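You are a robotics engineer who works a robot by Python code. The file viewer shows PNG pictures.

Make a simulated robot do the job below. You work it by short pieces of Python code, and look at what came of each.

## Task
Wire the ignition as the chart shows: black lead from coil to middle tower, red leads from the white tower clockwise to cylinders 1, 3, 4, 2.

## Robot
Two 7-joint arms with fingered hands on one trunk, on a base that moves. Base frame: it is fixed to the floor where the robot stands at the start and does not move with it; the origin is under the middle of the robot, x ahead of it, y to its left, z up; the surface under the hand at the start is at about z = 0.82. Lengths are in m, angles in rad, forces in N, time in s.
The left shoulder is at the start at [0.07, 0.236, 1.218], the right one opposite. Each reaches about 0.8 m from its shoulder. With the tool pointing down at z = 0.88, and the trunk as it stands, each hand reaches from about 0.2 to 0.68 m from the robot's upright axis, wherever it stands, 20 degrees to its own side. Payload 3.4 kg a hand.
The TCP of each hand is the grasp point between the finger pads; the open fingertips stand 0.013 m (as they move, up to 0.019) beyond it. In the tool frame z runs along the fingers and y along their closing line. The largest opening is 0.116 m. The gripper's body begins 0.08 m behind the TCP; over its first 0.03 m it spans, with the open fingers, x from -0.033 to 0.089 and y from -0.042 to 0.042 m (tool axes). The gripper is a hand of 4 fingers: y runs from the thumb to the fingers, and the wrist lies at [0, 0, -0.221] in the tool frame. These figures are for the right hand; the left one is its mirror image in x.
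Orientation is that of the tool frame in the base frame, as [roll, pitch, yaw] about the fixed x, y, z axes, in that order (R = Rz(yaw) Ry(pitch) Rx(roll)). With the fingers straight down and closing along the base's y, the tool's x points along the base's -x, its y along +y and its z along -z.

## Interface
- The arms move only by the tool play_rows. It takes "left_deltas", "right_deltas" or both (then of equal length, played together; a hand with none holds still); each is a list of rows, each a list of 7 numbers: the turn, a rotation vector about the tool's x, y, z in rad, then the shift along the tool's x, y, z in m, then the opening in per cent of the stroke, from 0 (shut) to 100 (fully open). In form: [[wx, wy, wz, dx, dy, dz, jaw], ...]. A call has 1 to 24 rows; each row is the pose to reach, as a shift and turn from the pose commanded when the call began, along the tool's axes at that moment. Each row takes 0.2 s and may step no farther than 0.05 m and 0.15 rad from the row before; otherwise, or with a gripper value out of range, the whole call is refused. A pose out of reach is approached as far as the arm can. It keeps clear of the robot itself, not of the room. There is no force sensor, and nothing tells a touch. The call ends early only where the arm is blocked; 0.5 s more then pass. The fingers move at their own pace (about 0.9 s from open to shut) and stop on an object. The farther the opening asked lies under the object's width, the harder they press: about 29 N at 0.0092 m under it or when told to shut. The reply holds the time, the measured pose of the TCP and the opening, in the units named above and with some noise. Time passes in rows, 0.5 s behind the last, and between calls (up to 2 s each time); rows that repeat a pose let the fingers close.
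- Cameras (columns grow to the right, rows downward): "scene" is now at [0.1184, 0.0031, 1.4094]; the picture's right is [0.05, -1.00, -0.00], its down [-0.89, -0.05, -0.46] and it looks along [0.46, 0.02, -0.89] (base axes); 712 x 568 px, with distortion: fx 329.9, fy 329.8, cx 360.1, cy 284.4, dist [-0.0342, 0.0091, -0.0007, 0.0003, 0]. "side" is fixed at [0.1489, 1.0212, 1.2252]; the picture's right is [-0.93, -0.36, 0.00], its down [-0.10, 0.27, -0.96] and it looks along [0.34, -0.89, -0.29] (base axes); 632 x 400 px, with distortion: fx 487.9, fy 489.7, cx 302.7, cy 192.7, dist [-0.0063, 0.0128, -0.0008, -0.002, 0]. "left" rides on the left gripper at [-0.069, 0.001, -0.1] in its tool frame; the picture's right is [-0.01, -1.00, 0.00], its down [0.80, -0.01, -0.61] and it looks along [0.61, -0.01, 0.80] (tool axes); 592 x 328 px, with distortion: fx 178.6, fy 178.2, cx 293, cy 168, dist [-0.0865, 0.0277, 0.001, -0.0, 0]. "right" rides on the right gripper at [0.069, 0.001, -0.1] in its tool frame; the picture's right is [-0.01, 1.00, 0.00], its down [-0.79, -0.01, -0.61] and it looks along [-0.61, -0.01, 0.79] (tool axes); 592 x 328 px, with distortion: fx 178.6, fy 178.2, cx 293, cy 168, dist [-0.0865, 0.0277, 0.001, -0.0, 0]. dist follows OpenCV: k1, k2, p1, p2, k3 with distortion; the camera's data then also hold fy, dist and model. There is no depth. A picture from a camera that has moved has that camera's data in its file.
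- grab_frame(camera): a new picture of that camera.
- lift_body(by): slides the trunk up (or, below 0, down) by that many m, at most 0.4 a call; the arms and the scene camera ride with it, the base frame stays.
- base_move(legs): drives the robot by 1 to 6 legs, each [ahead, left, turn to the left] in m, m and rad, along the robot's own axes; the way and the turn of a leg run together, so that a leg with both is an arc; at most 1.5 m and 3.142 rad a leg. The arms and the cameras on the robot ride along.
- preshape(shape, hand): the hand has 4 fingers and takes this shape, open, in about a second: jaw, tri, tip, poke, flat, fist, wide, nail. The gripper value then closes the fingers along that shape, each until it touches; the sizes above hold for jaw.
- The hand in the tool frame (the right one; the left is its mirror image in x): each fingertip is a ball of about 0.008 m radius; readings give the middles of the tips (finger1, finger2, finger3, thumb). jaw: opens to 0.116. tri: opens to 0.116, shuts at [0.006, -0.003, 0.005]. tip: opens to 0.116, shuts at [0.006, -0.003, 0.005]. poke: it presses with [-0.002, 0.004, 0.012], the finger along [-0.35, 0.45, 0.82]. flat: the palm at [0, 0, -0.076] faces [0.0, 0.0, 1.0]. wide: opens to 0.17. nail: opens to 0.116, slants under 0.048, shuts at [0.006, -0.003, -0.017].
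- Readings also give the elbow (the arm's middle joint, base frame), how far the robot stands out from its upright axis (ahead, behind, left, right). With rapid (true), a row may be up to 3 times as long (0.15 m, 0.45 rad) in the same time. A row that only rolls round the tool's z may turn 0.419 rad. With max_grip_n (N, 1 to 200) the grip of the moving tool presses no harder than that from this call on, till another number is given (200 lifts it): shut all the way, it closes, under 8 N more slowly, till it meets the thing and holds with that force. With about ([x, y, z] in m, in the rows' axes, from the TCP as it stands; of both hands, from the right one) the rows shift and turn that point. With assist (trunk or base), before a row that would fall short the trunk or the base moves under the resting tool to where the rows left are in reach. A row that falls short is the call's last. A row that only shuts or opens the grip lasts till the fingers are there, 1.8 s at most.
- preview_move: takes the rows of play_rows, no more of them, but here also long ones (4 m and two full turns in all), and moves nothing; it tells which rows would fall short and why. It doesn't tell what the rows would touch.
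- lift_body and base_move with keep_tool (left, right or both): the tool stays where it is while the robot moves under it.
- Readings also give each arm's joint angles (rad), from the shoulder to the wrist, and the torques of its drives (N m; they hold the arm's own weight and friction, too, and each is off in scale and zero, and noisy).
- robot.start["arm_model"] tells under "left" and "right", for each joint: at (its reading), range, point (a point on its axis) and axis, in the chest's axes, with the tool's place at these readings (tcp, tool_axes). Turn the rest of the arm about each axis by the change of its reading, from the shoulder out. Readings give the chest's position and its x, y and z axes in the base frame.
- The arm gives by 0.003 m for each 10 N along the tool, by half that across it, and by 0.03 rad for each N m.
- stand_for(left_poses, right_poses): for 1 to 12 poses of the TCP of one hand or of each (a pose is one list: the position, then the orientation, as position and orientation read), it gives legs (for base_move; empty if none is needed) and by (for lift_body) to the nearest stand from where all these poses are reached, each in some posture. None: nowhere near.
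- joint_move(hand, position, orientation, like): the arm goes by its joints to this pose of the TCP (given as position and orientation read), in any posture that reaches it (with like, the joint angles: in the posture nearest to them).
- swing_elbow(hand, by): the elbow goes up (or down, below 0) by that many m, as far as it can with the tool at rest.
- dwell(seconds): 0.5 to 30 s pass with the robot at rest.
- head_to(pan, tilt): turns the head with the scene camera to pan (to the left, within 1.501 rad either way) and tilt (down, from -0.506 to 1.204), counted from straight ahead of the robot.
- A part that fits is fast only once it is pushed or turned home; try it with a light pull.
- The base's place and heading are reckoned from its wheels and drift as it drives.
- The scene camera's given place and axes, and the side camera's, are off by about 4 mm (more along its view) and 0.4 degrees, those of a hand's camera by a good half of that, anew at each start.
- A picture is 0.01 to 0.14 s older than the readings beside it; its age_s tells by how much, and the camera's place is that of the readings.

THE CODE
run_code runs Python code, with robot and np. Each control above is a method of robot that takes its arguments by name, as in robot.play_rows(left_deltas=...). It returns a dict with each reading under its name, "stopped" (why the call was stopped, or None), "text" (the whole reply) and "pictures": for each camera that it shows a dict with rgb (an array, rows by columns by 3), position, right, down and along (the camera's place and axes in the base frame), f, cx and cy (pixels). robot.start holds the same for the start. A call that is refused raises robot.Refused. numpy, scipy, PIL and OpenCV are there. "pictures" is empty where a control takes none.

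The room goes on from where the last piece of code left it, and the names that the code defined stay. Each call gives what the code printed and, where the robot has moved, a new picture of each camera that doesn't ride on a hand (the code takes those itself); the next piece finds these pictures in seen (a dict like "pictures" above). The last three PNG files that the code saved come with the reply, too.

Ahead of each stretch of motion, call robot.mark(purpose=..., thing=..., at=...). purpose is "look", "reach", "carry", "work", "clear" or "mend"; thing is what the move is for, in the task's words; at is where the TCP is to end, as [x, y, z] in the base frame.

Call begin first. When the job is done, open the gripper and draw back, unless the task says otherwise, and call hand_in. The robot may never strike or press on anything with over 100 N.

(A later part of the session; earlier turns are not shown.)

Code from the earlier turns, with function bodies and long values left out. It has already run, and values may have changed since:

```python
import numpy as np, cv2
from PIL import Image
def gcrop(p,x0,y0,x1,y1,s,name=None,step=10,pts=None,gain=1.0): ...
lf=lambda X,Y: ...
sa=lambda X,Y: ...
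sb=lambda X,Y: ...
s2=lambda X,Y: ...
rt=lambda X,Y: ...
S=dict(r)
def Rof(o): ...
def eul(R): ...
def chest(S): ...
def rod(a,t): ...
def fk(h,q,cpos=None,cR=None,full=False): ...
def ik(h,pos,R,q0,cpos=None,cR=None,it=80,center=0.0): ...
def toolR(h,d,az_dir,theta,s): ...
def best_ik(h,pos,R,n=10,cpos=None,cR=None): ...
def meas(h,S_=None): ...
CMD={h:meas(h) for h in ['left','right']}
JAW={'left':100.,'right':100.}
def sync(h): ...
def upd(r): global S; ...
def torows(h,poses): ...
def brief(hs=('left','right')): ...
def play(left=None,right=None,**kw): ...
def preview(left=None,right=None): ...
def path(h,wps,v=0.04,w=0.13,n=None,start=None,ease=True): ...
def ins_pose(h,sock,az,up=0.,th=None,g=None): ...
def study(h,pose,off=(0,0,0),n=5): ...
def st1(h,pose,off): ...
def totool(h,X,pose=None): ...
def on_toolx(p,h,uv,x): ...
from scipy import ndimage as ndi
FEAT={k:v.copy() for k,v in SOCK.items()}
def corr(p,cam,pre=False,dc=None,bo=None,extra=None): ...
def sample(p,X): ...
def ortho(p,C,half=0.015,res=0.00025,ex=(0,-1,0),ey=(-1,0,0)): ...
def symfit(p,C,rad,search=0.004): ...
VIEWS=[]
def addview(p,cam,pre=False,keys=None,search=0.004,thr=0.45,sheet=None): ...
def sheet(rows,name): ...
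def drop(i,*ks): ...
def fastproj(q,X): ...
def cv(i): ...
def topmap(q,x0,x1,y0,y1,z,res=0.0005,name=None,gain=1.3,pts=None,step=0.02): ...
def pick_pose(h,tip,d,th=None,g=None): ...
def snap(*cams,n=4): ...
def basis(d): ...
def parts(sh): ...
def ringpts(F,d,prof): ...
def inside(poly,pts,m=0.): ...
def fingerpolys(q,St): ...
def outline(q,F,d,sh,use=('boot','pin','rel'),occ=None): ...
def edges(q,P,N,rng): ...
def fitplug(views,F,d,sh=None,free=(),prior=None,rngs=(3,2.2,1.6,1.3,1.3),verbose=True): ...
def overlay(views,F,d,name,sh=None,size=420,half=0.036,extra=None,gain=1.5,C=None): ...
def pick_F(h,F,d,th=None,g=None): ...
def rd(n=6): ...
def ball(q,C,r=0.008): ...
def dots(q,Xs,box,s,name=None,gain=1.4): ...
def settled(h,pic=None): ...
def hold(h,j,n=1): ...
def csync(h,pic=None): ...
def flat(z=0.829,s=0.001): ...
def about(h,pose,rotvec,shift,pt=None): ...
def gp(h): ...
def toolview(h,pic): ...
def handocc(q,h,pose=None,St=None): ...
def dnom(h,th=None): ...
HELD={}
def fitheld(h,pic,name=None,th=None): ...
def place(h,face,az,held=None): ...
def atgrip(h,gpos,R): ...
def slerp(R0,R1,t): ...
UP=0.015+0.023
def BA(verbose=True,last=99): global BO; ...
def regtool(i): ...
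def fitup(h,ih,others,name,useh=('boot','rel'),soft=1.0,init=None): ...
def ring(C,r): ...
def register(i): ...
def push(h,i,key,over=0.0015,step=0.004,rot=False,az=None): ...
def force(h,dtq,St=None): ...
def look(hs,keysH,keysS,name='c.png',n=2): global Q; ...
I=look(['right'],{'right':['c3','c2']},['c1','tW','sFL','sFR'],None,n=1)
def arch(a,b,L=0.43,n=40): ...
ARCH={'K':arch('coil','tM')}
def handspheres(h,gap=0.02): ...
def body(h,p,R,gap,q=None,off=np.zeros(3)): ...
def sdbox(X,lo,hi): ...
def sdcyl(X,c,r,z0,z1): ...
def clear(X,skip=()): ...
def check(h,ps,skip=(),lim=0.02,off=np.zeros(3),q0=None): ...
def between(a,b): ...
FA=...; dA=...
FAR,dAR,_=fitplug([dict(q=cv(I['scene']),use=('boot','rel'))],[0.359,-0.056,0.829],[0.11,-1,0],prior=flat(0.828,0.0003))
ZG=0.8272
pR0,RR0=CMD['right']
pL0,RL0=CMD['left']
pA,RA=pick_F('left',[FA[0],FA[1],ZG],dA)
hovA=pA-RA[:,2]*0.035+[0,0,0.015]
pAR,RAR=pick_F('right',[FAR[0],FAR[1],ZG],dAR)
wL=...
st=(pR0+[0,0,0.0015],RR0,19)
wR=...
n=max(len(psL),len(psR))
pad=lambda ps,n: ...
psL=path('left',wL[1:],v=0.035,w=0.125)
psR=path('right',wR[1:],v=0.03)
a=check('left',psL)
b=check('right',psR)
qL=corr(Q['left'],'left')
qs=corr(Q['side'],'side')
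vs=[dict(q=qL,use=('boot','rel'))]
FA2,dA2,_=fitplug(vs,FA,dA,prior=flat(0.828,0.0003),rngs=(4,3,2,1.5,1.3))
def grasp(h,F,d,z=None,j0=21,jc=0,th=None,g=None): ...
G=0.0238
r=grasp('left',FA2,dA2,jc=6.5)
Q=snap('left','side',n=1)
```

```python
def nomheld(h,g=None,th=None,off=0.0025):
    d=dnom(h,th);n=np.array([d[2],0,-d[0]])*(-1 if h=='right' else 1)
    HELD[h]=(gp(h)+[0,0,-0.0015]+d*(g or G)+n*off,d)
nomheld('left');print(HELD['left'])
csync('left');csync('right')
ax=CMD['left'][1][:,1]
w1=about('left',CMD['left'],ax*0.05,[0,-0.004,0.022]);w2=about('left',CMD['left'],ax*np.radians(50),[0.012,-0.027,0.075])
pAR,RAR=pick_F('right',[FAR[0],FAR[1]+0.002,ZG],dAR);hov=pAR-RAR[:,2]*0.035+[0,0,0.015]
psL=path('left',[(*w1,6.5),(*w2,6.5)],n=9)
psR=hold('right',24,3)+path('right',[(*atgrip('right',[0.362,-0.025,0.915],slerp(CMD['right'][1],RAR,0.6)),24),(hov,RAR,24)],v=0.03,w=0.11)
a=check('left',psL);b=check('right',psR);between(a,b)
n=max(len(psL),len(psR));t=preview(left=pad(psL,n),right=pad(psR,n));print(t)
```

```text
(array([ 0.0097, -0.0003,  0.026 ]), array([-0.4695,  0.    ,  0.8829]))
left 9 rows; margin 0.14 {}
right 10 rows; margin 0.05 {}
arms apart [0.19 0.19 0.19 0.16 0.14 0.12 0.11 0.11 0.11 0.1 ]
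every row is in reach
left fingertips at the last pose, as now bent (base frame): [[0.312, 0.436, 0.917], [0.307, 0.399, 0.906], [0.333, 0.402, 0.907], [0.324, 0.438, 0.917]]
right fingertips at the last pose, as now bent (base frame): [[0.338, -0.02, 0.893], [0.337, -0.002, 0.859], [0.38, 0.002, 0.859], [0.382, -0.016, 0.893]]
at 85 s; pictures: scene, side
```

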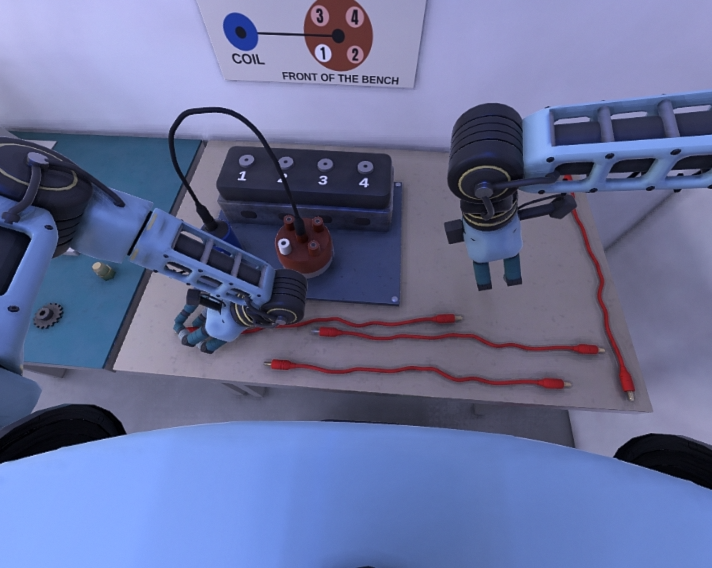

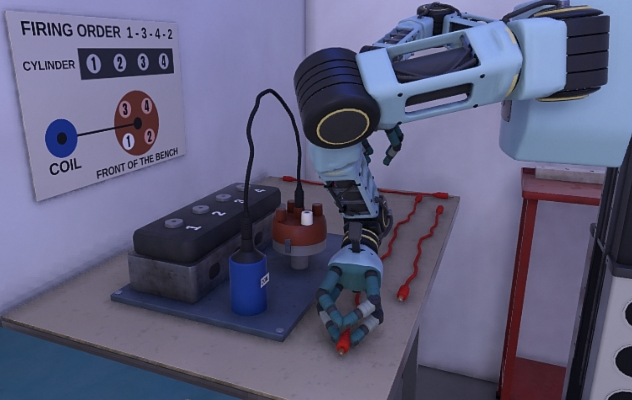

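```python
robot.mark(purpose="reach",thing="red lead for cylinder 1, other plug",at=pAR.tolist())
r=play(left=psL,right=psR);brief()
Q=snap('left','right',n=3)
qR=corr(Q['right'],'right')
vs=[dict(q=qR,use=('boot','rel','pin'))]
FAR2,dAR2,_=fitplug(vs,FAR+[0,0.002,0],dAR,prior=flat(0.828,0.0003),rngs=(4,3,2,1.5,1.3))
overlay(vs,FAR2,dAR2,'a.png')
Image.fromarray(np.vstack([Q['left']['rgb'],Q['right']['rgb']])).resize((1184,1312),Image.BICUBIC).save('b.png')
```

```text
left p [0.3178 0.4185 0.9144] err mm [-0.3 -0.2  1.7] rot [ 0.001 -0.003  0.002] gap 0.012 q [1.799, 1.367, -2.152, 2.398, -1.899, 1.494, 1.183] elb [0.1518, 0.6062, 1.2212]
right p [ 0.358  -0.0062  0.8781] err mm [ 1.2 -2.6  0.4] rot [-0.001 -0.003 -0.004] gap 0.0277 q [1.501, -0.23, -2.297, 1.417, -1.531, 1.941, 1.574] elb [0.3314, -0.0457, 1.1829]
t 89.0 chest [0.0037, 0.1098, 1.2185] stopped None
F [ 0.3561 -0.0532  0.828 ] d [ 0.0647 -0.9283 -0.3663] sd [0.18 0.36 0.3  0.01 0.02] rms 1.78 {}
at 89 s; pictures: scene, side, a.png, b.png
```

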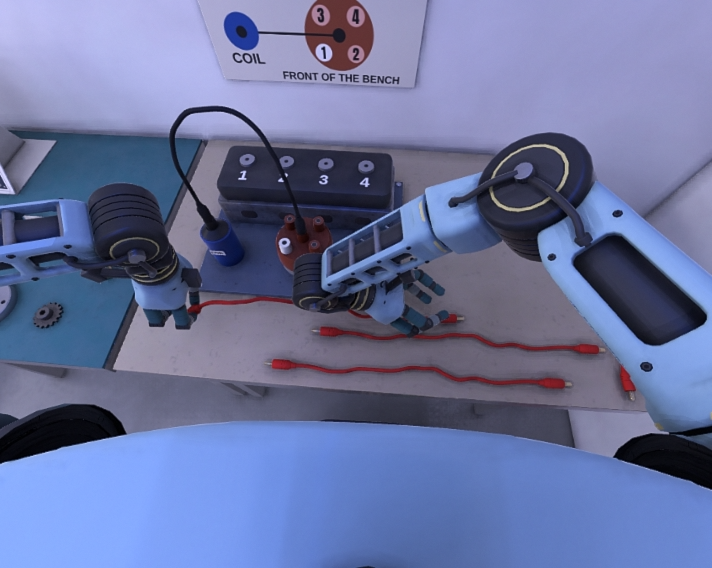

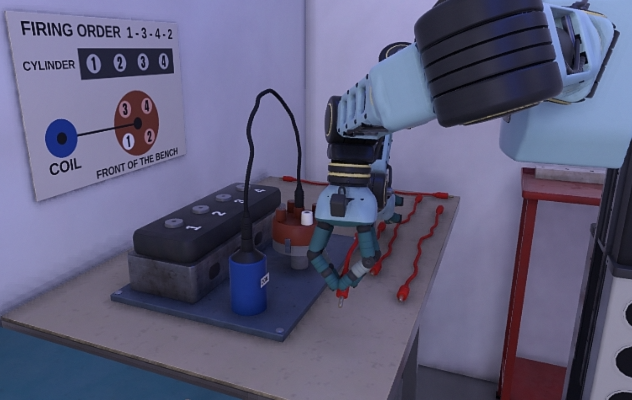

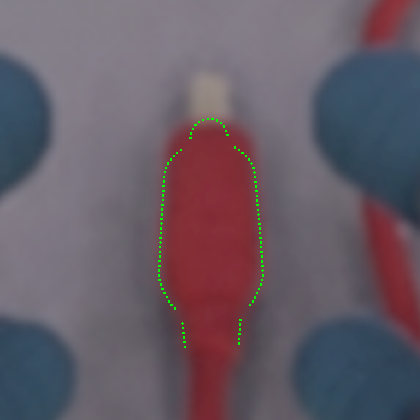

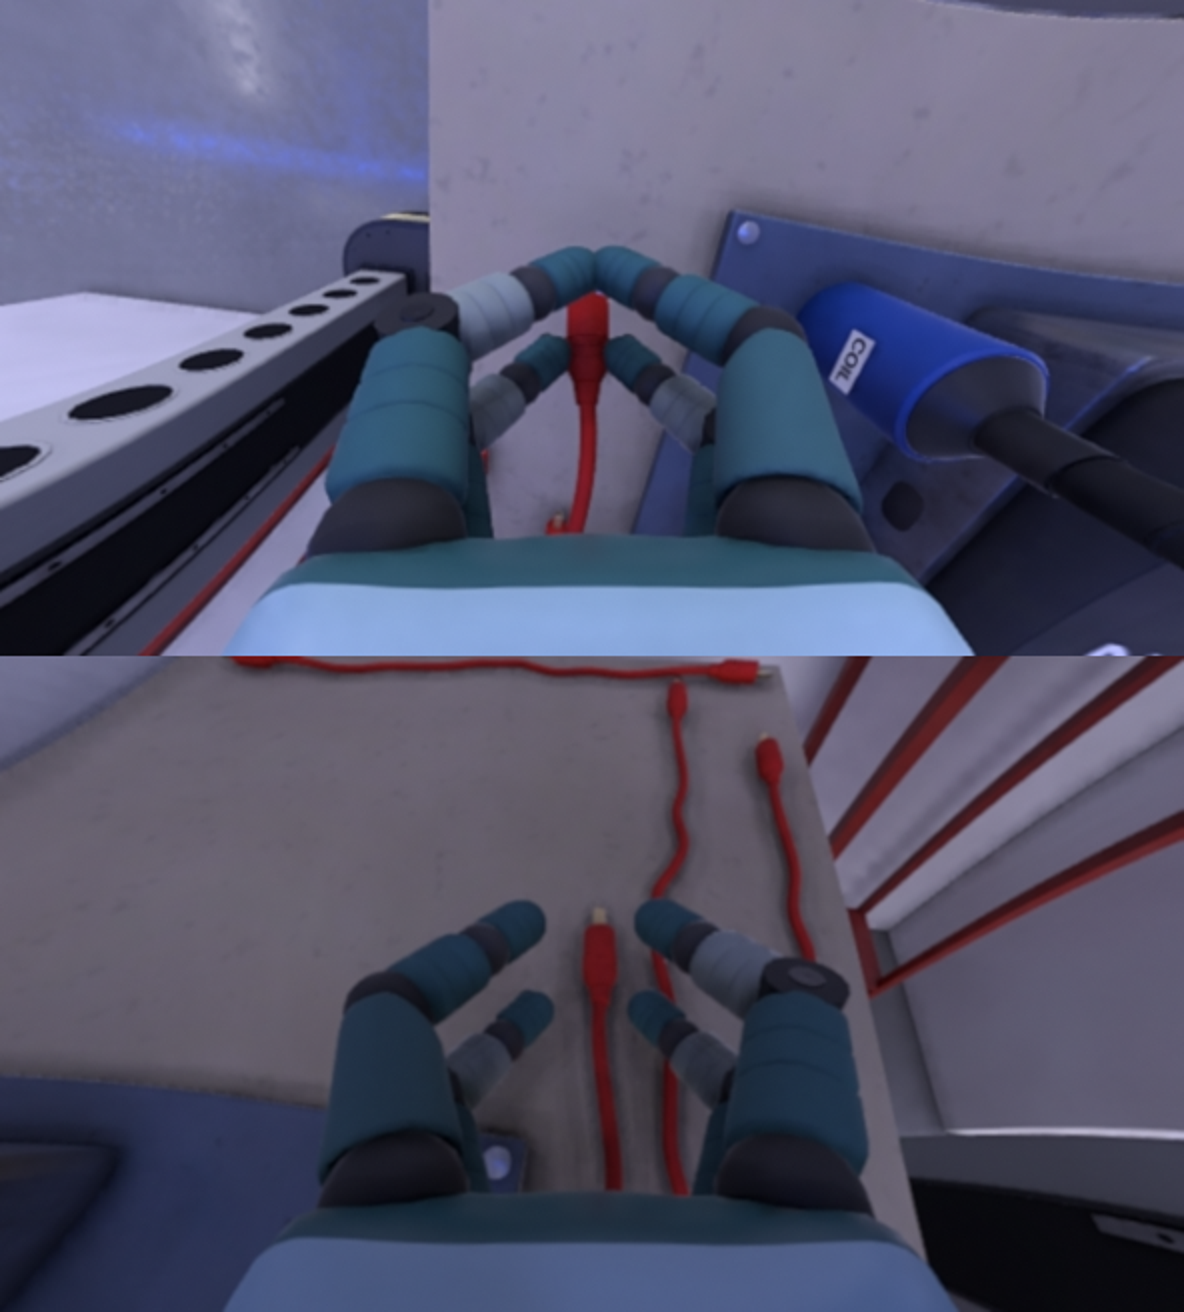

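```python
def findflat(q,F,d,z=0.828,rng=0.02,yaw=0.35,name='a.png',use=('boot','rel')):
    im=q['rgb'].astype(np.float32);red=np.clip(((im[...,0]-0.5*(im[...,1]+im[...,2]))/(im.sum(-1)/3+15))/0.6,0,1)
    ss,tt=np.meshgrid(np.arange(-0.008,0.046,0.001),np.arange(-0.013,0.0131,0.001))
    rad=np.interp(ss,[-1,-1e-4,0,0.028,0.034,0.044,0.045],[0,0,.0083,.0083,.005,.004,.0035]);T=np.where(np.abs(tt)<rad,1.,-1.)
    a0=np.arctan2(d[1],d[0]);best=(-1e9,)
    def sc_(x,y,a):
        dd=np.array([np.cos(a),np.sin(a),0]);nn=np.array([-dd[1],dd[0],0])
        uv=fastproj(q,np.array([x,y,z])-ss.reshape(-1,1)*dd+tt.reshape(-1,1)*nn)
        return (ndi.map_coordinates(red,[uv[:,1],uv[:,0]],order=1)*T.ravel()).sum(),x,y,a
    for a in a0+np.linspace(-yaw,yaw,5):
        for x in F[0]+np.arange(-rng,rng+1e-6,0.003):
            for y in F[1]+np.arange(-rng,rng+1e-6,0.003): best=max(best,sc_(x,y,a))
    _,x0,y0,a1=best
    for a in a1+np.linspace(-.12,.12,7):
        for x in x0+np.arange(-.003,.0031,0.001):
            for y in y0+np.arange(-.003,.0031,0.001): best=max(best,sc_(x,y,a))
    _,x,y,a=best;vs=[dict(q=q,use=use)]
    F,d,_=fitplug(vs,[x,y,z],[np.cos(a),np.sin(a),0],prior=lambda F,d:np.array([(F[2]-z)/0.0002,d[2]/0.005]),rngs=(2.5,2,1.5,1.3))
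    if name: overlay(vs,F,d,name)
    return F,d
FAR2,dAR2=findflat(qR,FAR,dAR)
```

```text
F [ 0.3565 -0.0598  0.828 ] d [ 0.078  -0.997  -0.0001] sd [0.18 0.38 0.2  0.01 0.01] rms 0.17 {}
at 89 s; pictures: a.png
```

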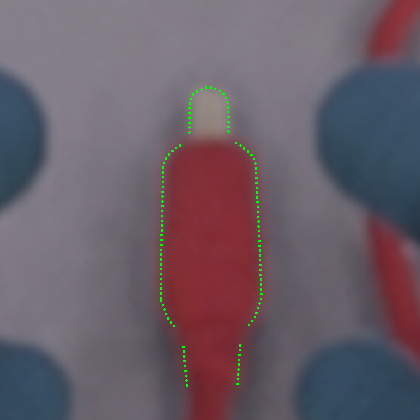

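```python
r=grasp('right',FAR2,dAR2,jc=6.5,z=0.8268)
Q=snap('right',n=1);nomheld('right')
print('cam-cmd',(settled('right',Q['right'])[0]-CMD['right'][0])*1e3)
gcrop(Q['right'],250,110,340,220,7,'a.png',gain=1.6)
def freearch(A,B,L=0.43,n=40):
    s=np.linalg.norm((B-A)[:2]);dz=B[2]-A[2];a=s/2;e=np.r_[(B-A)[:2]/s,0];t=np.linspace(0,np.pi,n)
    leg=(L-np.pi*a)/2
    if leg>abs(dz)/2:
        top=(A+B)/2+[0,0,leg]-np.cos(t)[:,None]*e*a+np.sin(t)[:,None]*np.array([0,0,a]);l=np.linspace(0,1,8)[:,None]
        return np.vstack([A+(top[0]-A)*l,top,top[-1]+(B-top[-1])*l])
    for b in np.linspace(a,0,60):
        X=A+(B-A)*((1-np.cos(t))/2)[:,None]+np.sin(t)[:,None]*np.array([0,0,b])
        if np.linalg.norm(np.diff(X,axis=0),axis=1).sum()<L: break
    return X
def tail(h,pose): F,d=HELD[h];return pose[0]+pose[1]@(F-d*0.043)
def crossings(psL,psR,keys):
    n=max(len(psL),len(psR));out=[]
    for a,b in zip(pad(psL,n),pad(psR,n)):
        A=tail('left',a);B=tail('right',b);X=freearch(A,B);X=np.array([np.interp(np.linspace(0,len(X)-1,200),np.arange(len(X)),X[:,k]) for k in range(3)]).T;o=[round(float(np.linalg.norm(A-B)),2)]
        for k in keys:
            Y=ARCH[k];D=np.linalg.norm(X[:,None,:2]-Y[None,:,:2],axis=2);i,j=np.unravel_index(D.argmin(),D.shape)
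            o.append(round(float(X[i,2]-Y[j,2]),3) if D.min()<0.006 else None)
        out.append(o)
    print('span, height over',keys,out)
ARCH['K']=arch('coil','tM',0.445)
csync('left');csync('right')
hL=place('left',FEAT['c1']+[0,0,UP],105);hR=place('right',FEAT['tW']+[0,0,UP],200)
RL0=CMD['left'][1];RR0=CMD['right'][1];gR=CMD['right'][0]+RR0@gp('right')
U=lambda h,az:place(h,[0,0,0],az)[1]
wR=[(*atgrip('right',gR+[0,0.012,0.03],slerp(RR0,U('right',-90),0.08)),6.5),(*atgrip('right',[0.35,0.10,0.97],slerp(RR0,U('right',-90),0.6)),6.5),(*atgrip('right',[0.365,0.21,1.05],U('right',-105)),6.5),(*atgrip('right',[0.39,0.25,1.075],U('right',-130)),6.5),(*atgrip('right',[0.42,0.256,1.05],U('right',-152)),6.5),(*hR,6.5)]
wL=[(*atgrip('left',[0.34,0.425,0.97],slerp(RL0,U('left',95),0.45)),6.5),(*atgrip('left',[0.38,0.46,1.07],U('left',95)),6.5),(*atgrip('left',[0.48,0.475,1.125],U('left',95)),6.5),(*atgrip('left',[0.58,0.425,1.085],U('left',100)),6.5),(*hL,6.5)]
psR=path('right',wR,v=0.032,w=0.115);psL=hold('left',6.5,2)+path('left',wL,n=len(psR)-2)
a=check('left',psL);b=check('right',psR);between(a,b);crossings(psL,psR,['K'])
print(preview(left=psL,right=psR))
```

```text
right p [ 0.3569 -0.0388  0.8479] err mm [1.  1.6 2. ] rot [-0.005  0.002 -0.003] gap 0.007 q [1.454, -0.171, -2.37, 1.433, -1.581, 1.868, 1.583] elb [0.3333, -0.0596, 1.1678]
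t 92.3 chest [0.0029, 0.1113, 1.2174] stopped None
[[0.0186, 0.0113, 0.0046], [-0.019, 0.0157, 0.0067], [-0.0186, -0.0141, 0.0058], [0.0194, -0.0127, 0.0045]] [-2.3  1.8  5.3]
cam-cmd [1.6844 0.6182 0.8123]
left 23 rows; margin 0.13 {}
right 23 rows; margin 0.05 {'archK': (0.01, 'finger', 22), 'tM': (0.018, 'finger', 22)}
arms apart [0.13 0.13 0.15 0.17 0.19 0.22 0.24 0.26 0.29 0.29 0.28 0.28 0.28 0.28 0.27 0.25 0.23 0.21 0.2  0.19 0.18 0.18 0.16]
span, height over ['K'] [[0.4, None], [0.38, None], [0.38, None], [0.37, None], [0.36, None], [0.35, None], [0.34, None], [0.34, None], [0.33, None], [0.33, None], [0.32, None], [0.31, None], [0.3, None], [0.3, None], [0.29, None], [0.27, 0.113], [0.26, 0.076], [0.25, 0.077], [0.25, 0.067], [0.24, 0.053], [0.24, 0.036], [0.24, 0.017], [0.23, -0.012]]
every row is in reach
left fingertips at the last pose, as now bent (base frame): [[0.62, 0.401, 0.991], [0.62, 0.365, 1.007], [0.645, 0.371, 1.007], [0.631, 0.403, 0.991]]
right fingertips at the last pose, as now bent (base frame): [[0.395, 0.253, 0.994], [0.426, 0.268, 1.011], [0.436, 0.24, 1.01], [0.404, 0.231, 0.993]]
at 92 s; pictures: scene, side, a.png
```

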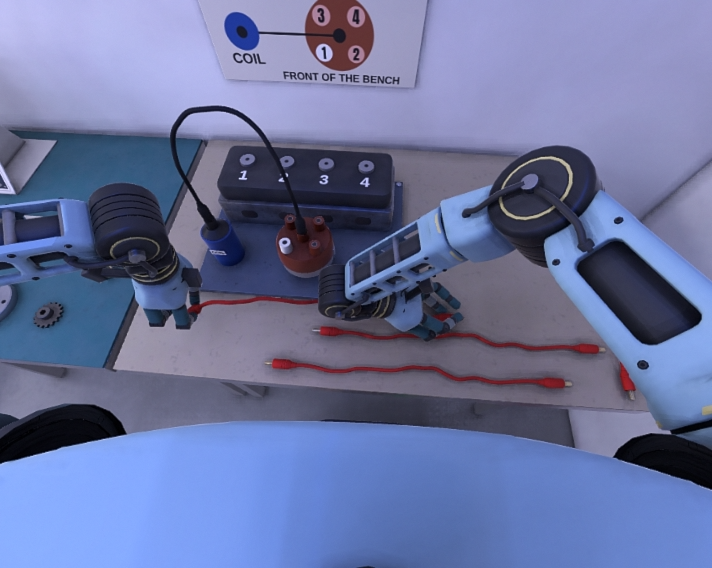

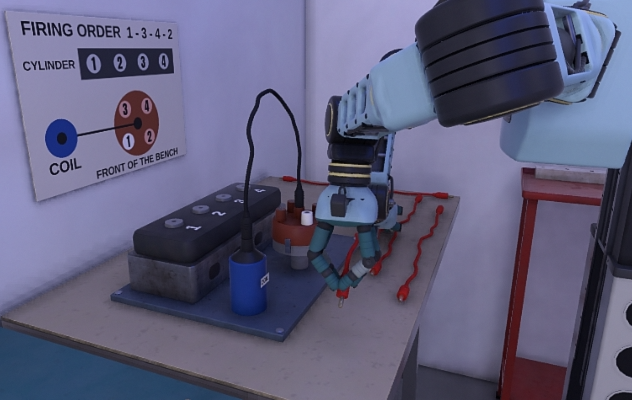

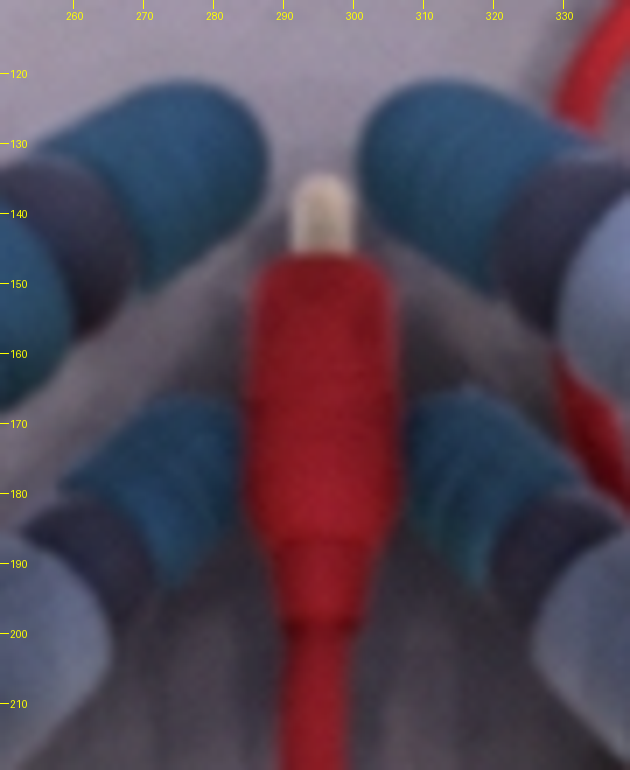

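```python
print(fitheld('right',Q['right']))
Qb=Q
r=play(right=hold('right',0,2));brief(['right']);print(S['right_fingertips'])
Q=snap('right',n=2)
fitheld('right',Q['right'],'b.png')
Image.fromarray(np.hstack([gcrop(x['right'],250,110,340,220,7,gain=1.6) for x in (Qb,Q)])).save('a.png')
```

```text
F [-0.0067  0.0015  0.0253] d [0.4755 0.0215 0.8794] sd [0.74 0.19 0.88 0.04 0.01] rms 0.22 {}
right g 0.0249 off-axis [-0.4 -0.1  0.2] theta 28.4 side 1.2
(array([-0.0067,  0.0015,  0.0253]), array([0.4755, 0.0215, 0.8794]))
right p [ 0.3569 -0.0395  0.8471] err mm [-0.7  0.2  0.4] rot [ 0.     0.001 -0.002] gap 0.0016 q [1.454, -0.171, -2.372, 1.433, -1.583, 1.868, 1.581] elb [0.3333, -0.0596, 1.1678]
t 93.4 chest [0.0031, 0.1109, 1.2174] stopped None
[[0.0181, 0.0051, 0.0042], [-0.0185, 0.0135, 0.0055], [-0.0191, -0.0117, 0.0059], [0.0184, -0.0037, 0.0029]]
F [-0.0064  0.0015  0.0242] d [ 0.4952 -0.0161  0.8686] sd [1.57 0.26 1.19 0.06 0.02] rms 0.26 {}
right g 0.0241 off-axis [-0.6 -1.   0.3] theta 29.7 side -0.9
at 93 s; pictures: scene, side, b.png, a.png
```

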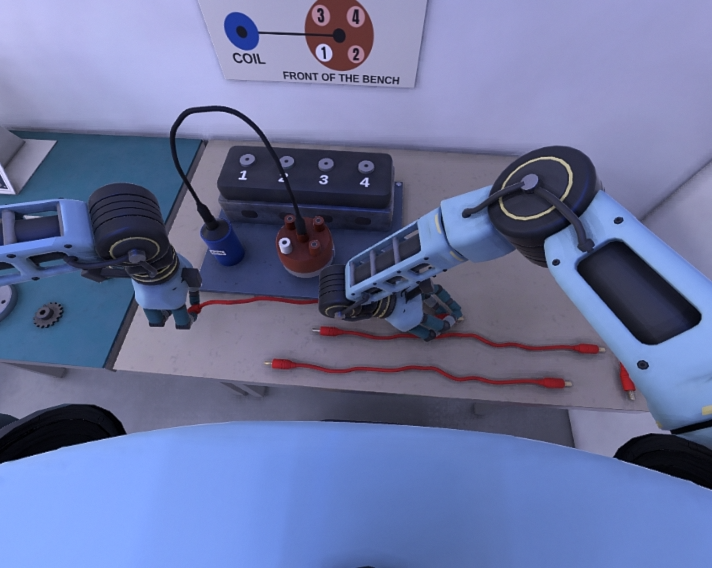

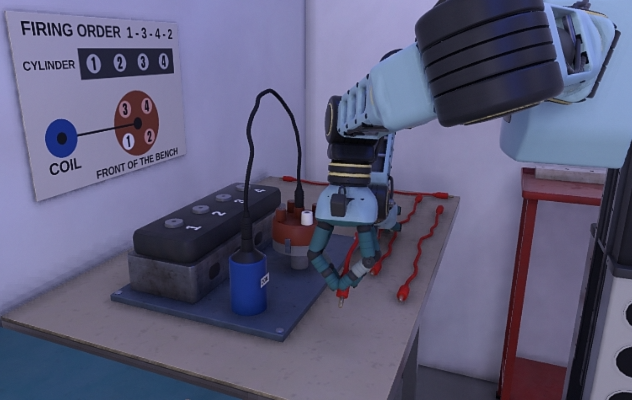

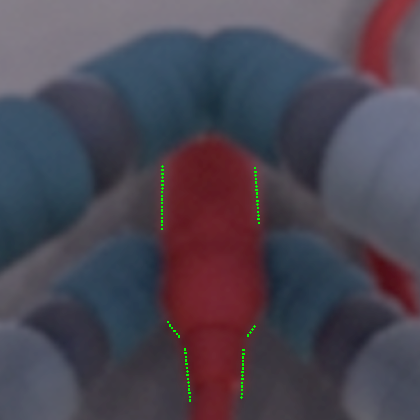

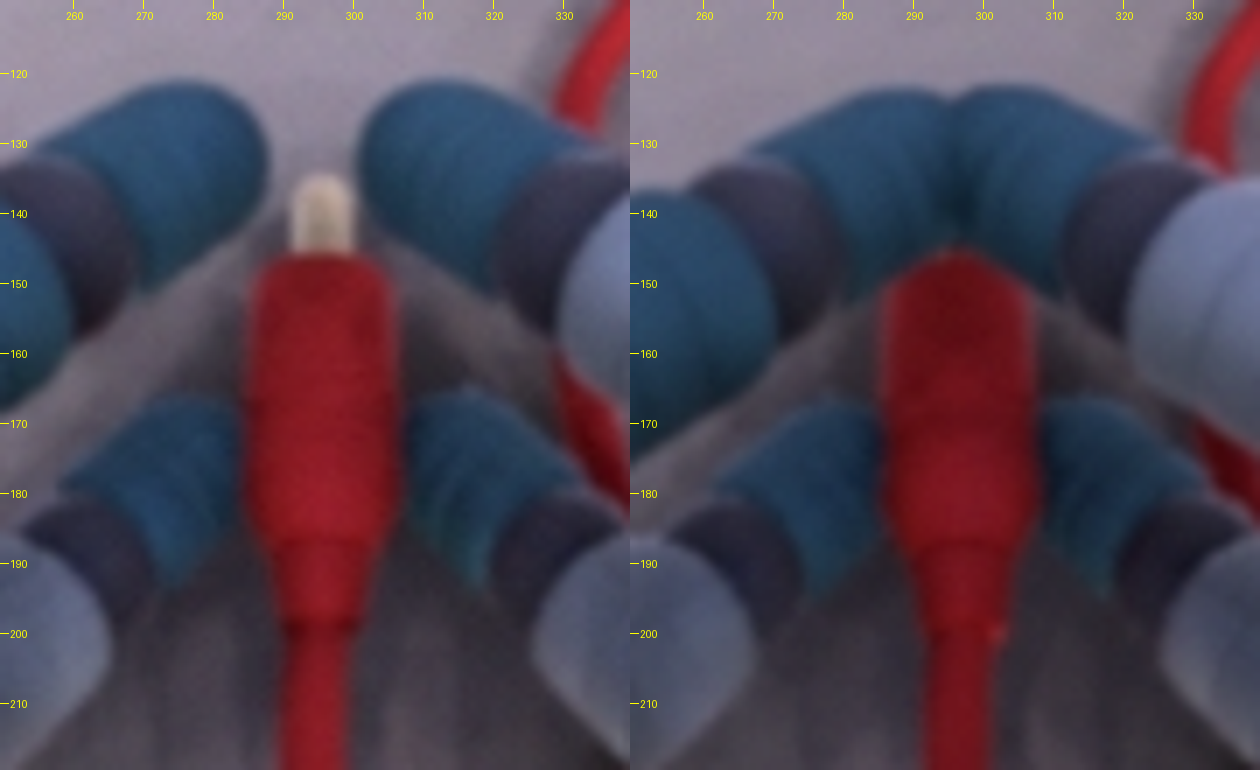

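```python
nomheld('right',g=0.025,off=0.0);nomheld('left',g=0.0245,off=0.0015)
csync('right');hL=place('left',FEAT['c1']+[0,0,UP],105);hR=place('right',FEAT['tW']+[0,0,UP],200)
wR=[(p,R,0) for p,R,j in wR[:-1]]+[(*hR,0)];wL=wL[:-1]+[(*hL,6.5)]
psR=path('right',wR,v=0.032,w=0.115);psL=hold('left',6.5,2)+path('left',wL,n=len(psR)-2)
def holding(h):
    im=robot.grab_frame(camera=h)['pictures'][h]['rgb'][156:168,290:299].reshape(-1,3).mean(0);return im[0]>1.6*im[1]
robot.mark(purpose="carry",thing="red lead from the white tower to cylinder 1",at=hR[0].tolist())
r=play(left=psL[:9],right=psR[:9]);ok=holding('right') and holding('left');print(ok,S['right_fingertips'])
if ok and not r['stopped']: r=play(left=psL[9:],right=psR[9:])
brief();print(S['left_fingertips'],S['right_fingertips'])
I=look(['left','right'],{'left':['c1','c2','sBL','sFL'],'right':['tW','t2','t3','t4','sFL','sFR','c1','c2','c3','c4']},['c2','c3','c4','t2','t4','sFL','sFR','sBR'],n=4)
Image.fromarray(np.vstack([Q['left']['rgb'],Q['right']['rgb']])).resize((1184,1312),Image.BICUBIC).save('a.png')
gcrop(Q['side'],130,60,370,280,5,'b.png',step=20,gain=1.5)
```

```text
True [[0.0181, 0.0051, 0.0042], [-0.0185, 0.0135, 0.0055], [-0.0191, -0.0117, 0.0059], [0.0184, -0.0037, 0.0029]]
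left p [0.6276 0.3849 1.0019] err mm [-0.8  1.   0.5] rot [-0.004  0.001  0.003] gap 0.012 q [1.682, 0.719, -1.883, 0.904, -0.887, 1.257, 0.314] elb [0.2921, 0.5018, 1.2334]
right p [0.4141 0.2476 1.0064] err mm [-1.5 -1.1 -1.4] rot [ 0.001 -0.003 -0.003] gap 0.002 q [1.552, -0.021, -1.602, 1.744, -2.087, 1.475, 3.019] elb [0.3438, -0.0952, 1.2114]
t 99.5 chest [0.0025, 0.1091, 1.2176] stopped None
[[-0.0197, 0.0046, -0.0002], [0.0192, 0.0131, 0.0042], [0.019, -0.0132, 0.0047], [-0.0197, -0.0074, 0.002]] [[0.0181, 0.0051, 0.0042], [-0.0193, 0.0122, 0.0048], [-0.0191, -0.0117, 0.0059], [0.0184, -0.0037, 0.0029]]
34 left ex [ 0.5 -0.   2.6  2.9 -3.8  2.8] {'c1': np.float64(2.1), 'c2': np.float64(18.7)}
35 right ex [ -0.6  -3.   -3.1 -28.4  -3.   15.5] {'tW': np.float64(8.1), 't2': np.float64(0.7), 't3': np.float64(32.4), 't4': np.float64(2.6), 'sFL': np.float64(11.3), 'c1': np.float64(36.8), 'c2': np.float64(4.9), 'c3': np.float64(4.5), 'c4': np.float64(11.1)}
36 scene ex [-0.1 -0.  -0.2  0.8 -1.1 -1.7] {'c3': np.float64(93.4), 't2': np.float64(2.8), 'sFL': np.float64(1.1), 'sFR': np.float64(1.0), 'sBR': np.float64(16.6)}
at 100 s; pictures: scene, side, a.png, b.png
```

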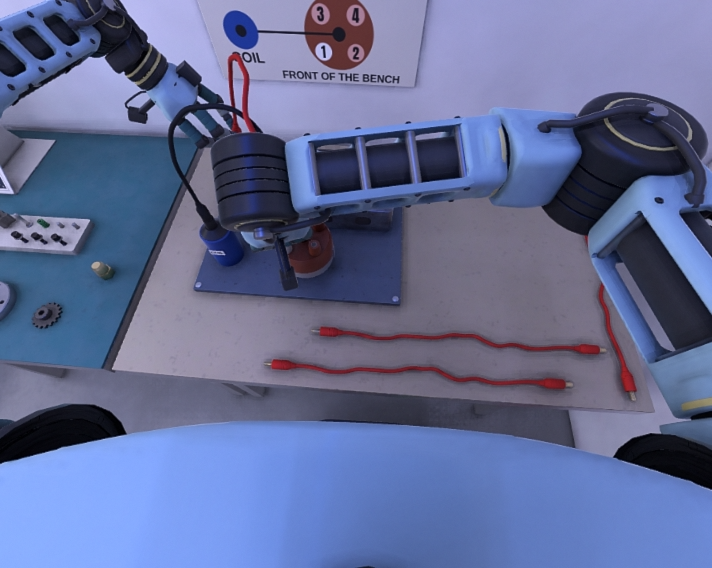

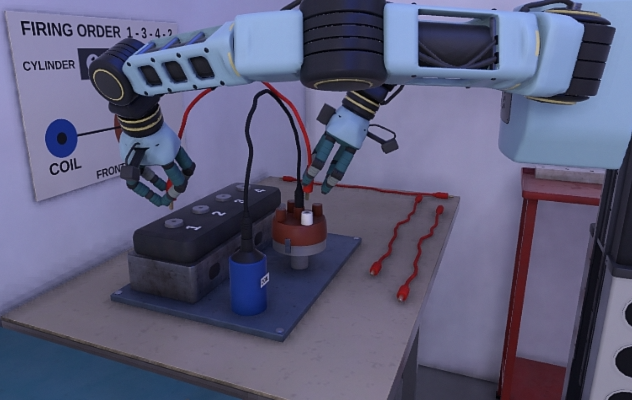

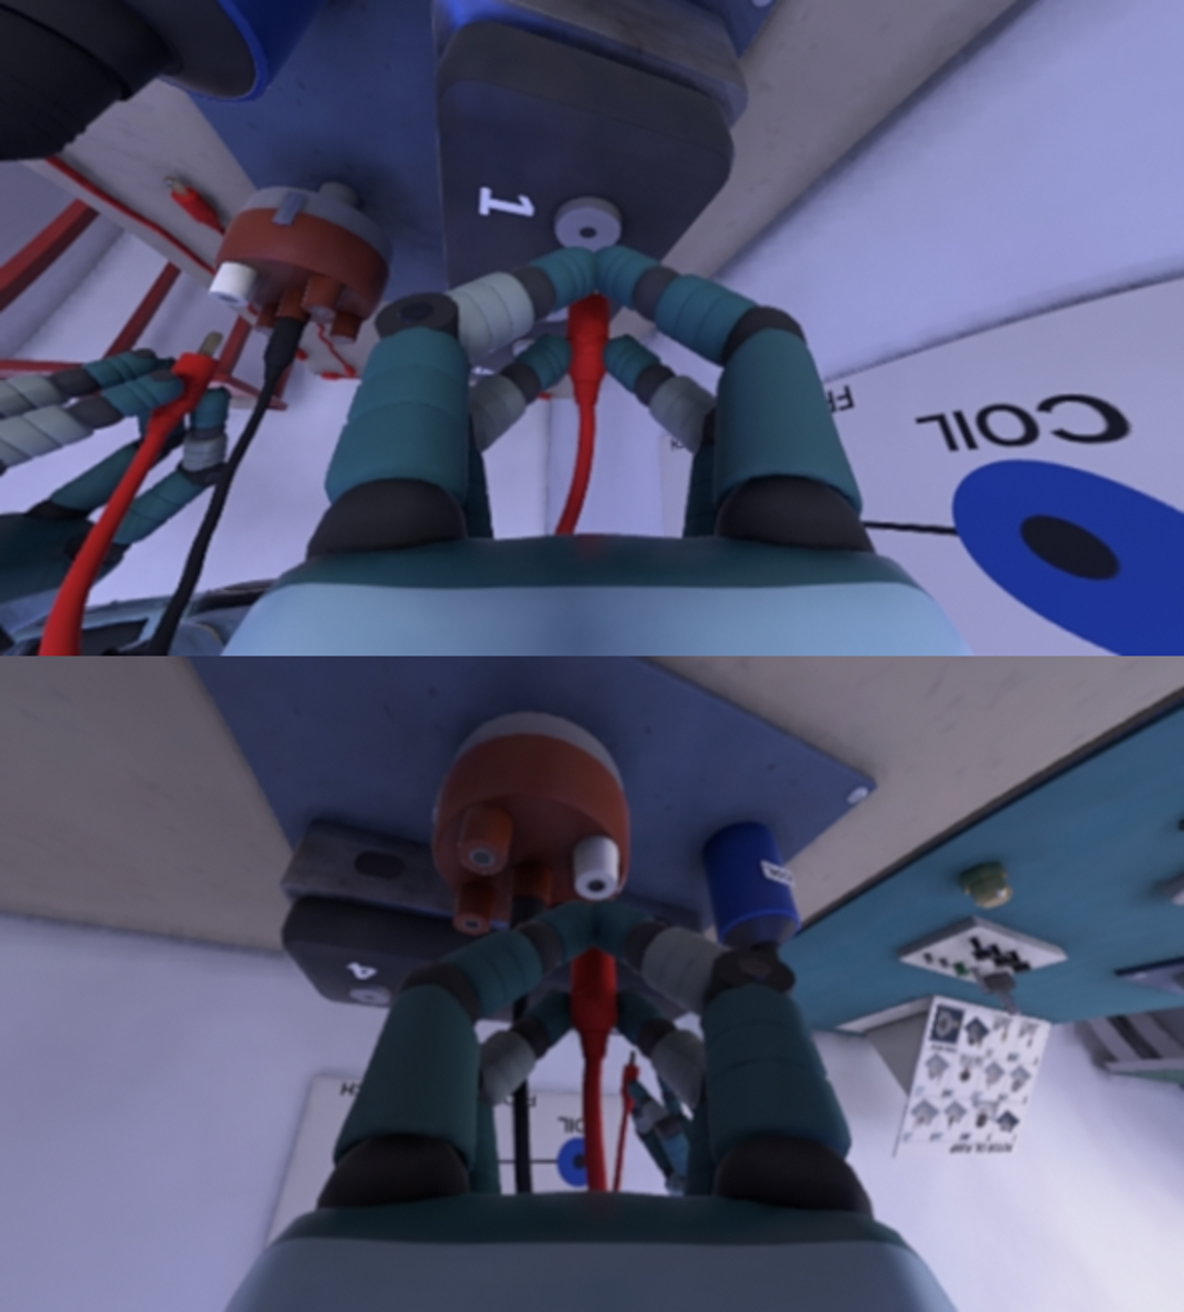

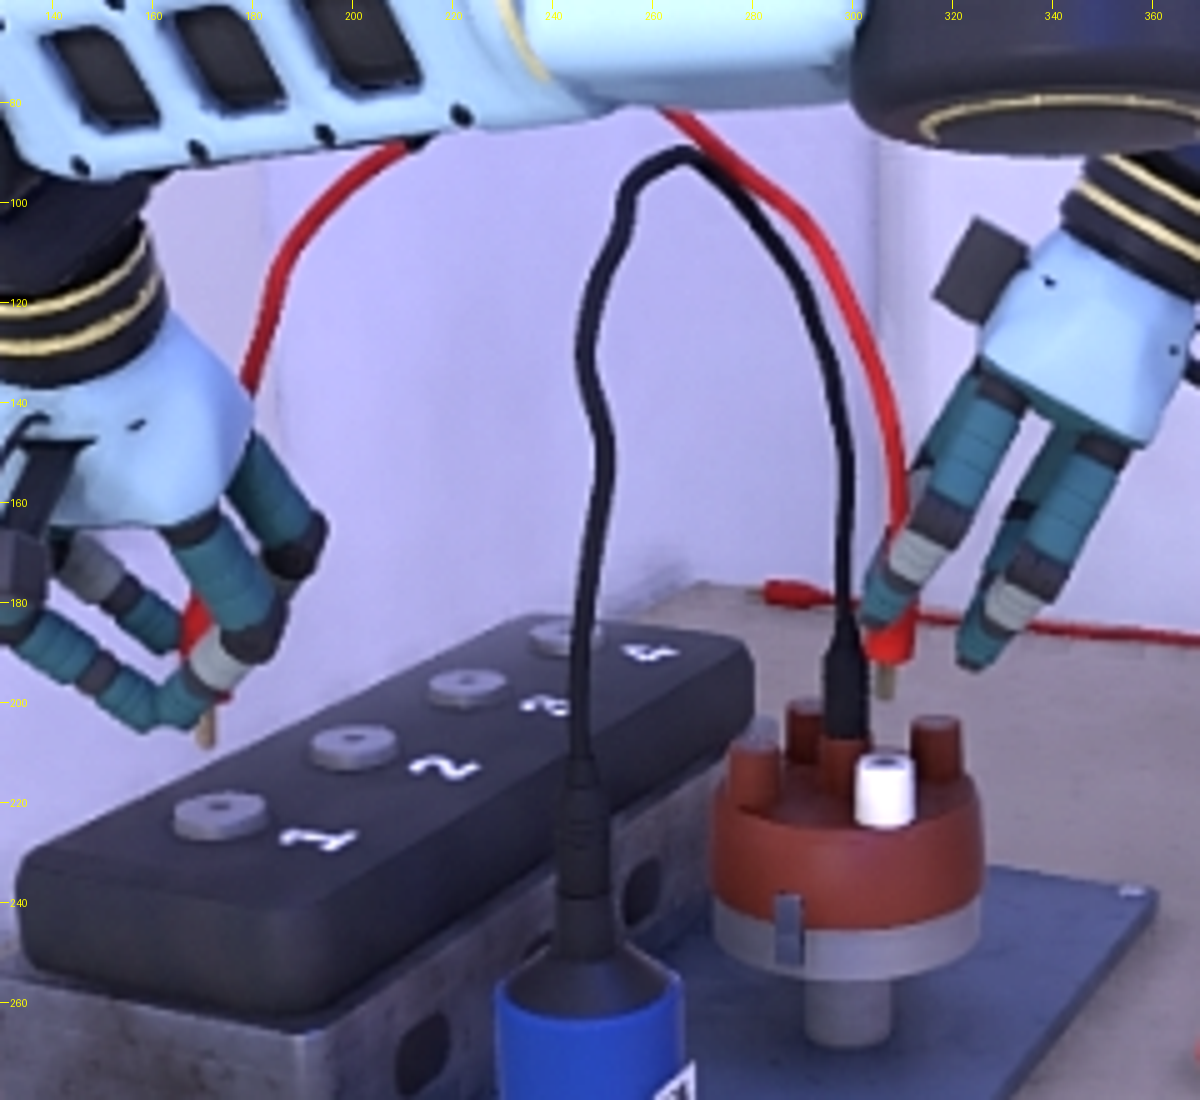

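```python
def redo(i,keys,search=0.003):
    v=VIEWS[i];t=addview(v['p'],v['cam'],keys=keys,search=search);nv=VIEWS.pop();v['obs']=nv['obs'];register(i);return t
sheet([redo(I['left'],['c1','tW'])+redo(I['right'],['tW','t2','t4','sFL'])+redo(I['scene'],['t2','sFL','sFR'],0.002)],'c.png')
qs=corr(Q['side'],'side')
FR_,dR_,vs=fitup('right',I['right'],[(qs,('boot','pin'),1),(cv(I['left']),('boot','pin'),0.7)],None)
overlay(vs,FR_,dR_,'b.png',half=0.045,extra=[ring(FEAT['tW'],0.004)],C=FR_,size=500);print('tip-sock',(FR_+dR_*0.015-FEAT['tW'])*1e3)
FL_,dL_,vs=fitup('left',I['left'],[(qs,('boot','pin'),1),(cv(I['scene']),('boot','rel'),0.7),(cv(I['right']),('boot','pin','rel'),0.5)],None)
overlay(vs,FL_,dL_,'a.png',half=0.045,extra=[ring(FEAT['c1'],0.004)],C=FL_,size=500);print('tip-sock',(FL_+dL_*0.015-FEAT['c1'])*1e3)
```

```text
34 left ex [ 0.2  0.2  1.  -0.4  1.2 -1.5] {'c1': np.float64(0.2), 'tW': np.float64(0.3)}
35 right ex [ 0.   0.6 -2.1 -1.  -0.8 -1.1] {'tW': np.float64(0.5), 't2': np.float64(0.3), 't4': np.float64(1.2), 'sFL': np.float64(0.2)}
36 scene ex [-0.1 -0.  -0.   0.  -0.1 -0. ] {'t2': np.float64(0.2), 'sFL': np.float64(0.2), 'sFR': np.float64(0.3)}
F [0.4328 0.2545 0.9882] d [ 0.1266  0.0636 -0.9899] sd [0.17 0.18 0.2  0.01 0.01] rms 0.68 {}
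right g 0.0246 off-axis [-3.3 -0.9  1.2] theta 20.1 side 1.1 tip [0.4347 0.2555 0.9733]
tip-sock [ 2.1625 -0.3379 22.7906]
F [0.6336 0.368  0.9828] d [-0.0184  0.1468 -0.989 ] sd [0.15 0.31 0.23 0.01 0.01] rms 0.54 {}
left g 0.024 off-axis [-2.3 -0.2 -1.7] theta 36.7 side -1.2 tip [0.6333 0.3702 0.9679]
tip-sock [-0.5252  5.3279 23.6658]
at 100 s; pictures: c.png, b.png, a.png
```

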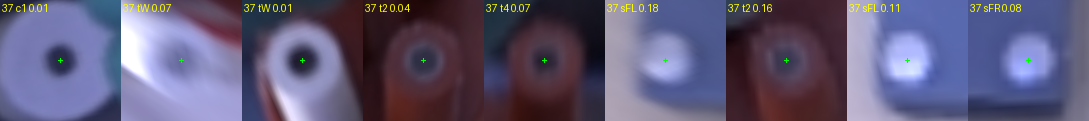

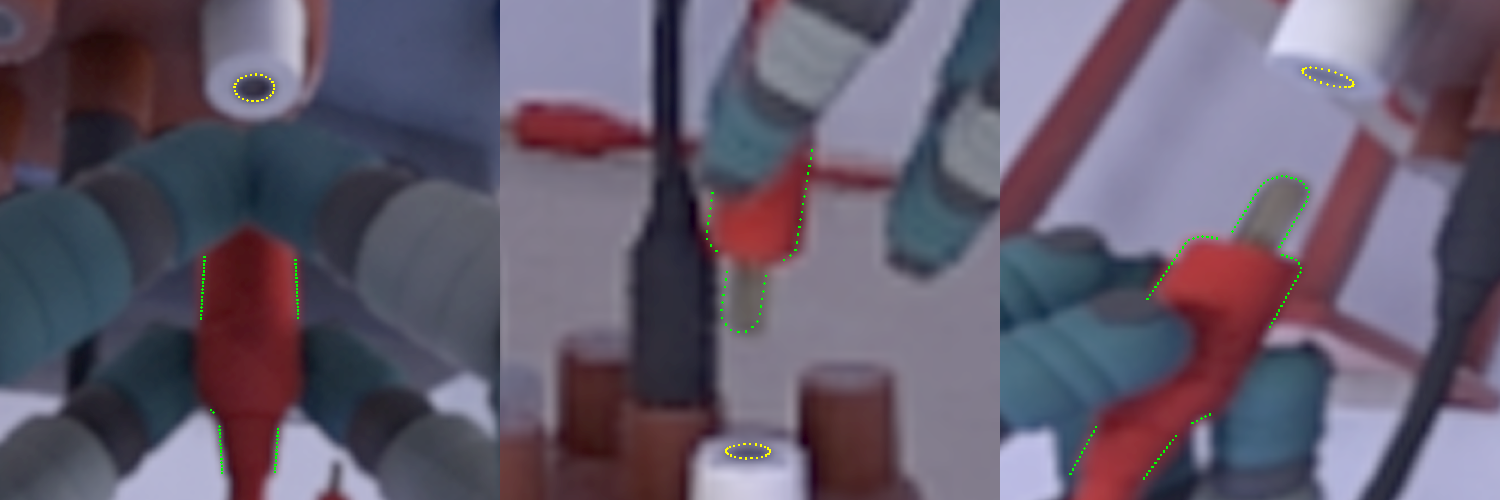

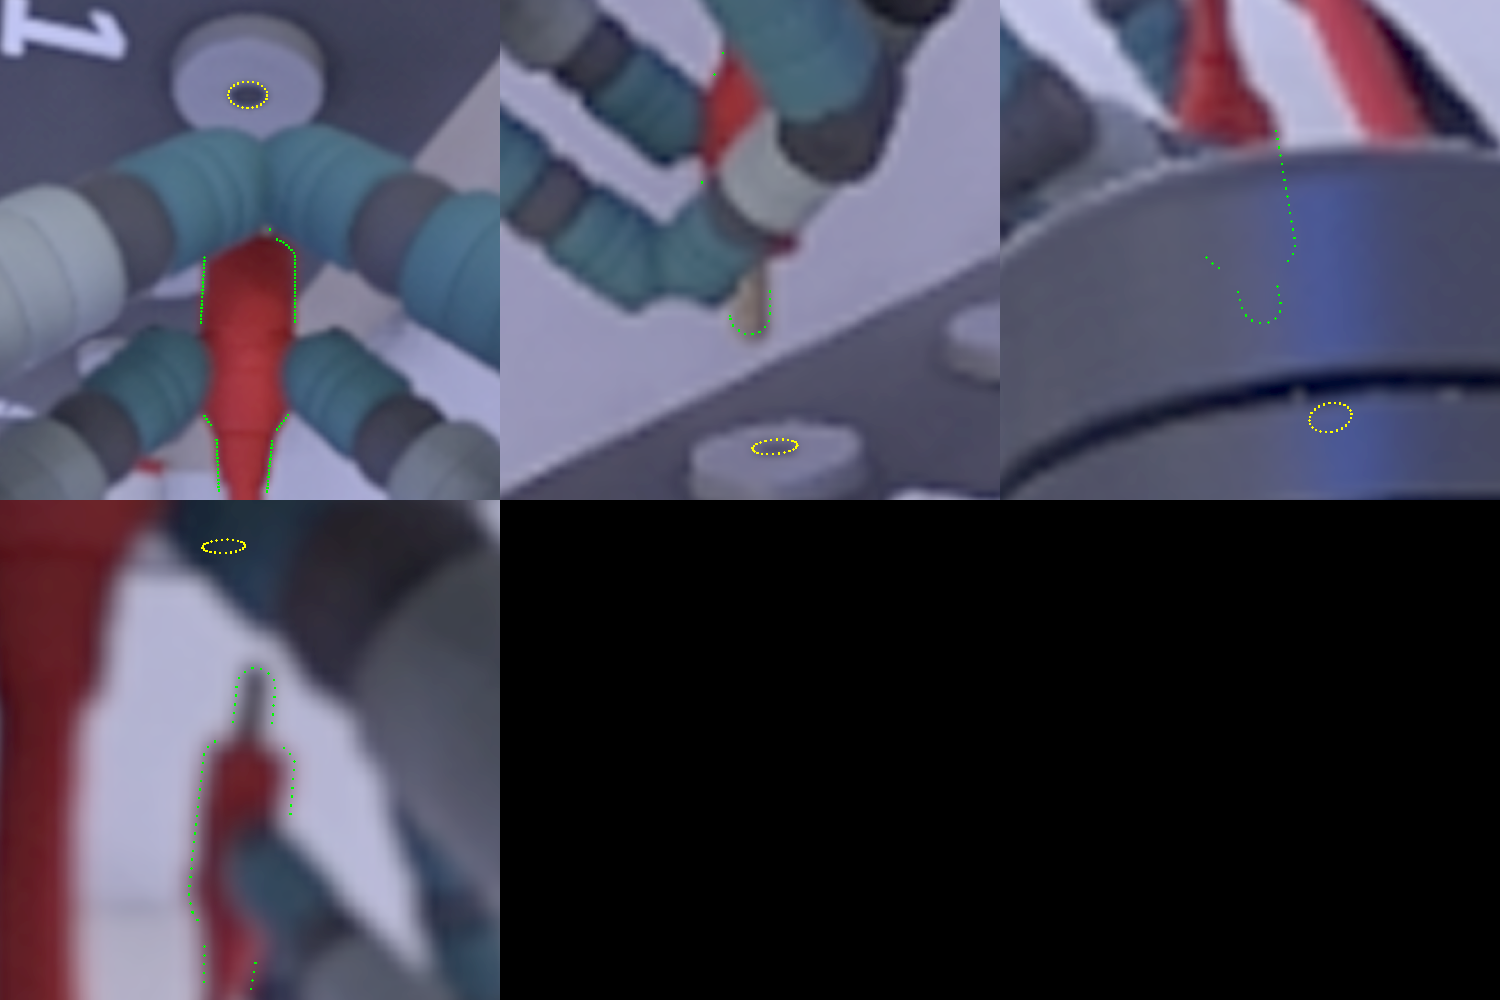

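```python
CMD['left']=regtool(I['left']);CMD['right']=regtool(I['right'])
for az in (196,200,203,206):
    t=place('right',FEAT['tW'],az);ps=path('right',[(*place('right',FEAT['tW']+[0,0,0.019],az),0),(*t,0)],n=6)
    q,e,m,_=ik('right',*t,S['right_joint angles'],it=30,center=0.1)
    c=clear(body('right',*t,0.011),skip=('tW',));c2=clear(body('right',*t,0.021),skip=('tW',))
    print(az,q.round(2),[(k,round(float(c[k][0]),4),round(float(c2[k][0]),4),c[k][1]) for k in('tM','archK','t2','cap')],preview(right=ps).split('\n')[0][:200])
t=place('left',FEAT['c1'],105);c=clear(body('left',*t,0.011),skip=('c1',));print(c['engine'],preview(left=path('left',[(*t,6.5)],n=6))[:200])
```

```text
196 [ 1.45 -0.08 -1.58  1.56 -2.03  1.49  2.89] [('tM', 0.0, -0.0017, 'finger'), ('archK', 0.0041, 0.0043, 'finger'), ('t2', 0.0189, 0.016, 'finger'), ('cap', 0.023, 0.0231, 'finger')] every row is in reach
200 [ 1.46 -0.06 -1.59  1.58 -2.02  1.46  2.82] [('tM', -0.0012, -0.0033, 'finger'), ('archK', 0.0018, 0.0019, 'finger'), ('t2', 0.0169, 0.0137, 'finger'), ('cap', 0.023, 0.0231, 'finger')] every row is in reach
203 [ 1.47 -0.04 -1.6   1.59 -2.01  1.44  2.77] [('tM', -0.002, -0.0043, 'finger'), ('archK', 0.0001, 0.0001, 'finger'), ('t2', 0.0156, 0.0121, 'finger'), ('cap', 0.023, 0.0231, 'finger')] every row is in reach
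206 [ 1.47 -0.03 -1.6   1.6  -1.99  1.41  2.72] [('tM', -0.0032, -0.0052, 'finger'), ('archK', -0.0015, -0.0018, 'finger'), ('t2', 0.0143, 0.0106, 'finger'), ('cap', 0.023, 0.0231, 'finger')] every row is in reach
(np.float64(-0.00016362741819863497), 'finger') every row is in reach
left fingertips at the last pose, as now bent (base frame): [[0.619, 0.398, 0.95], [0.62, 0.364, 0.969], [0.645, 0.371, 0.968], [0.631, 0.4, 0.948]]
at 100 s; pictures: scene, side
```

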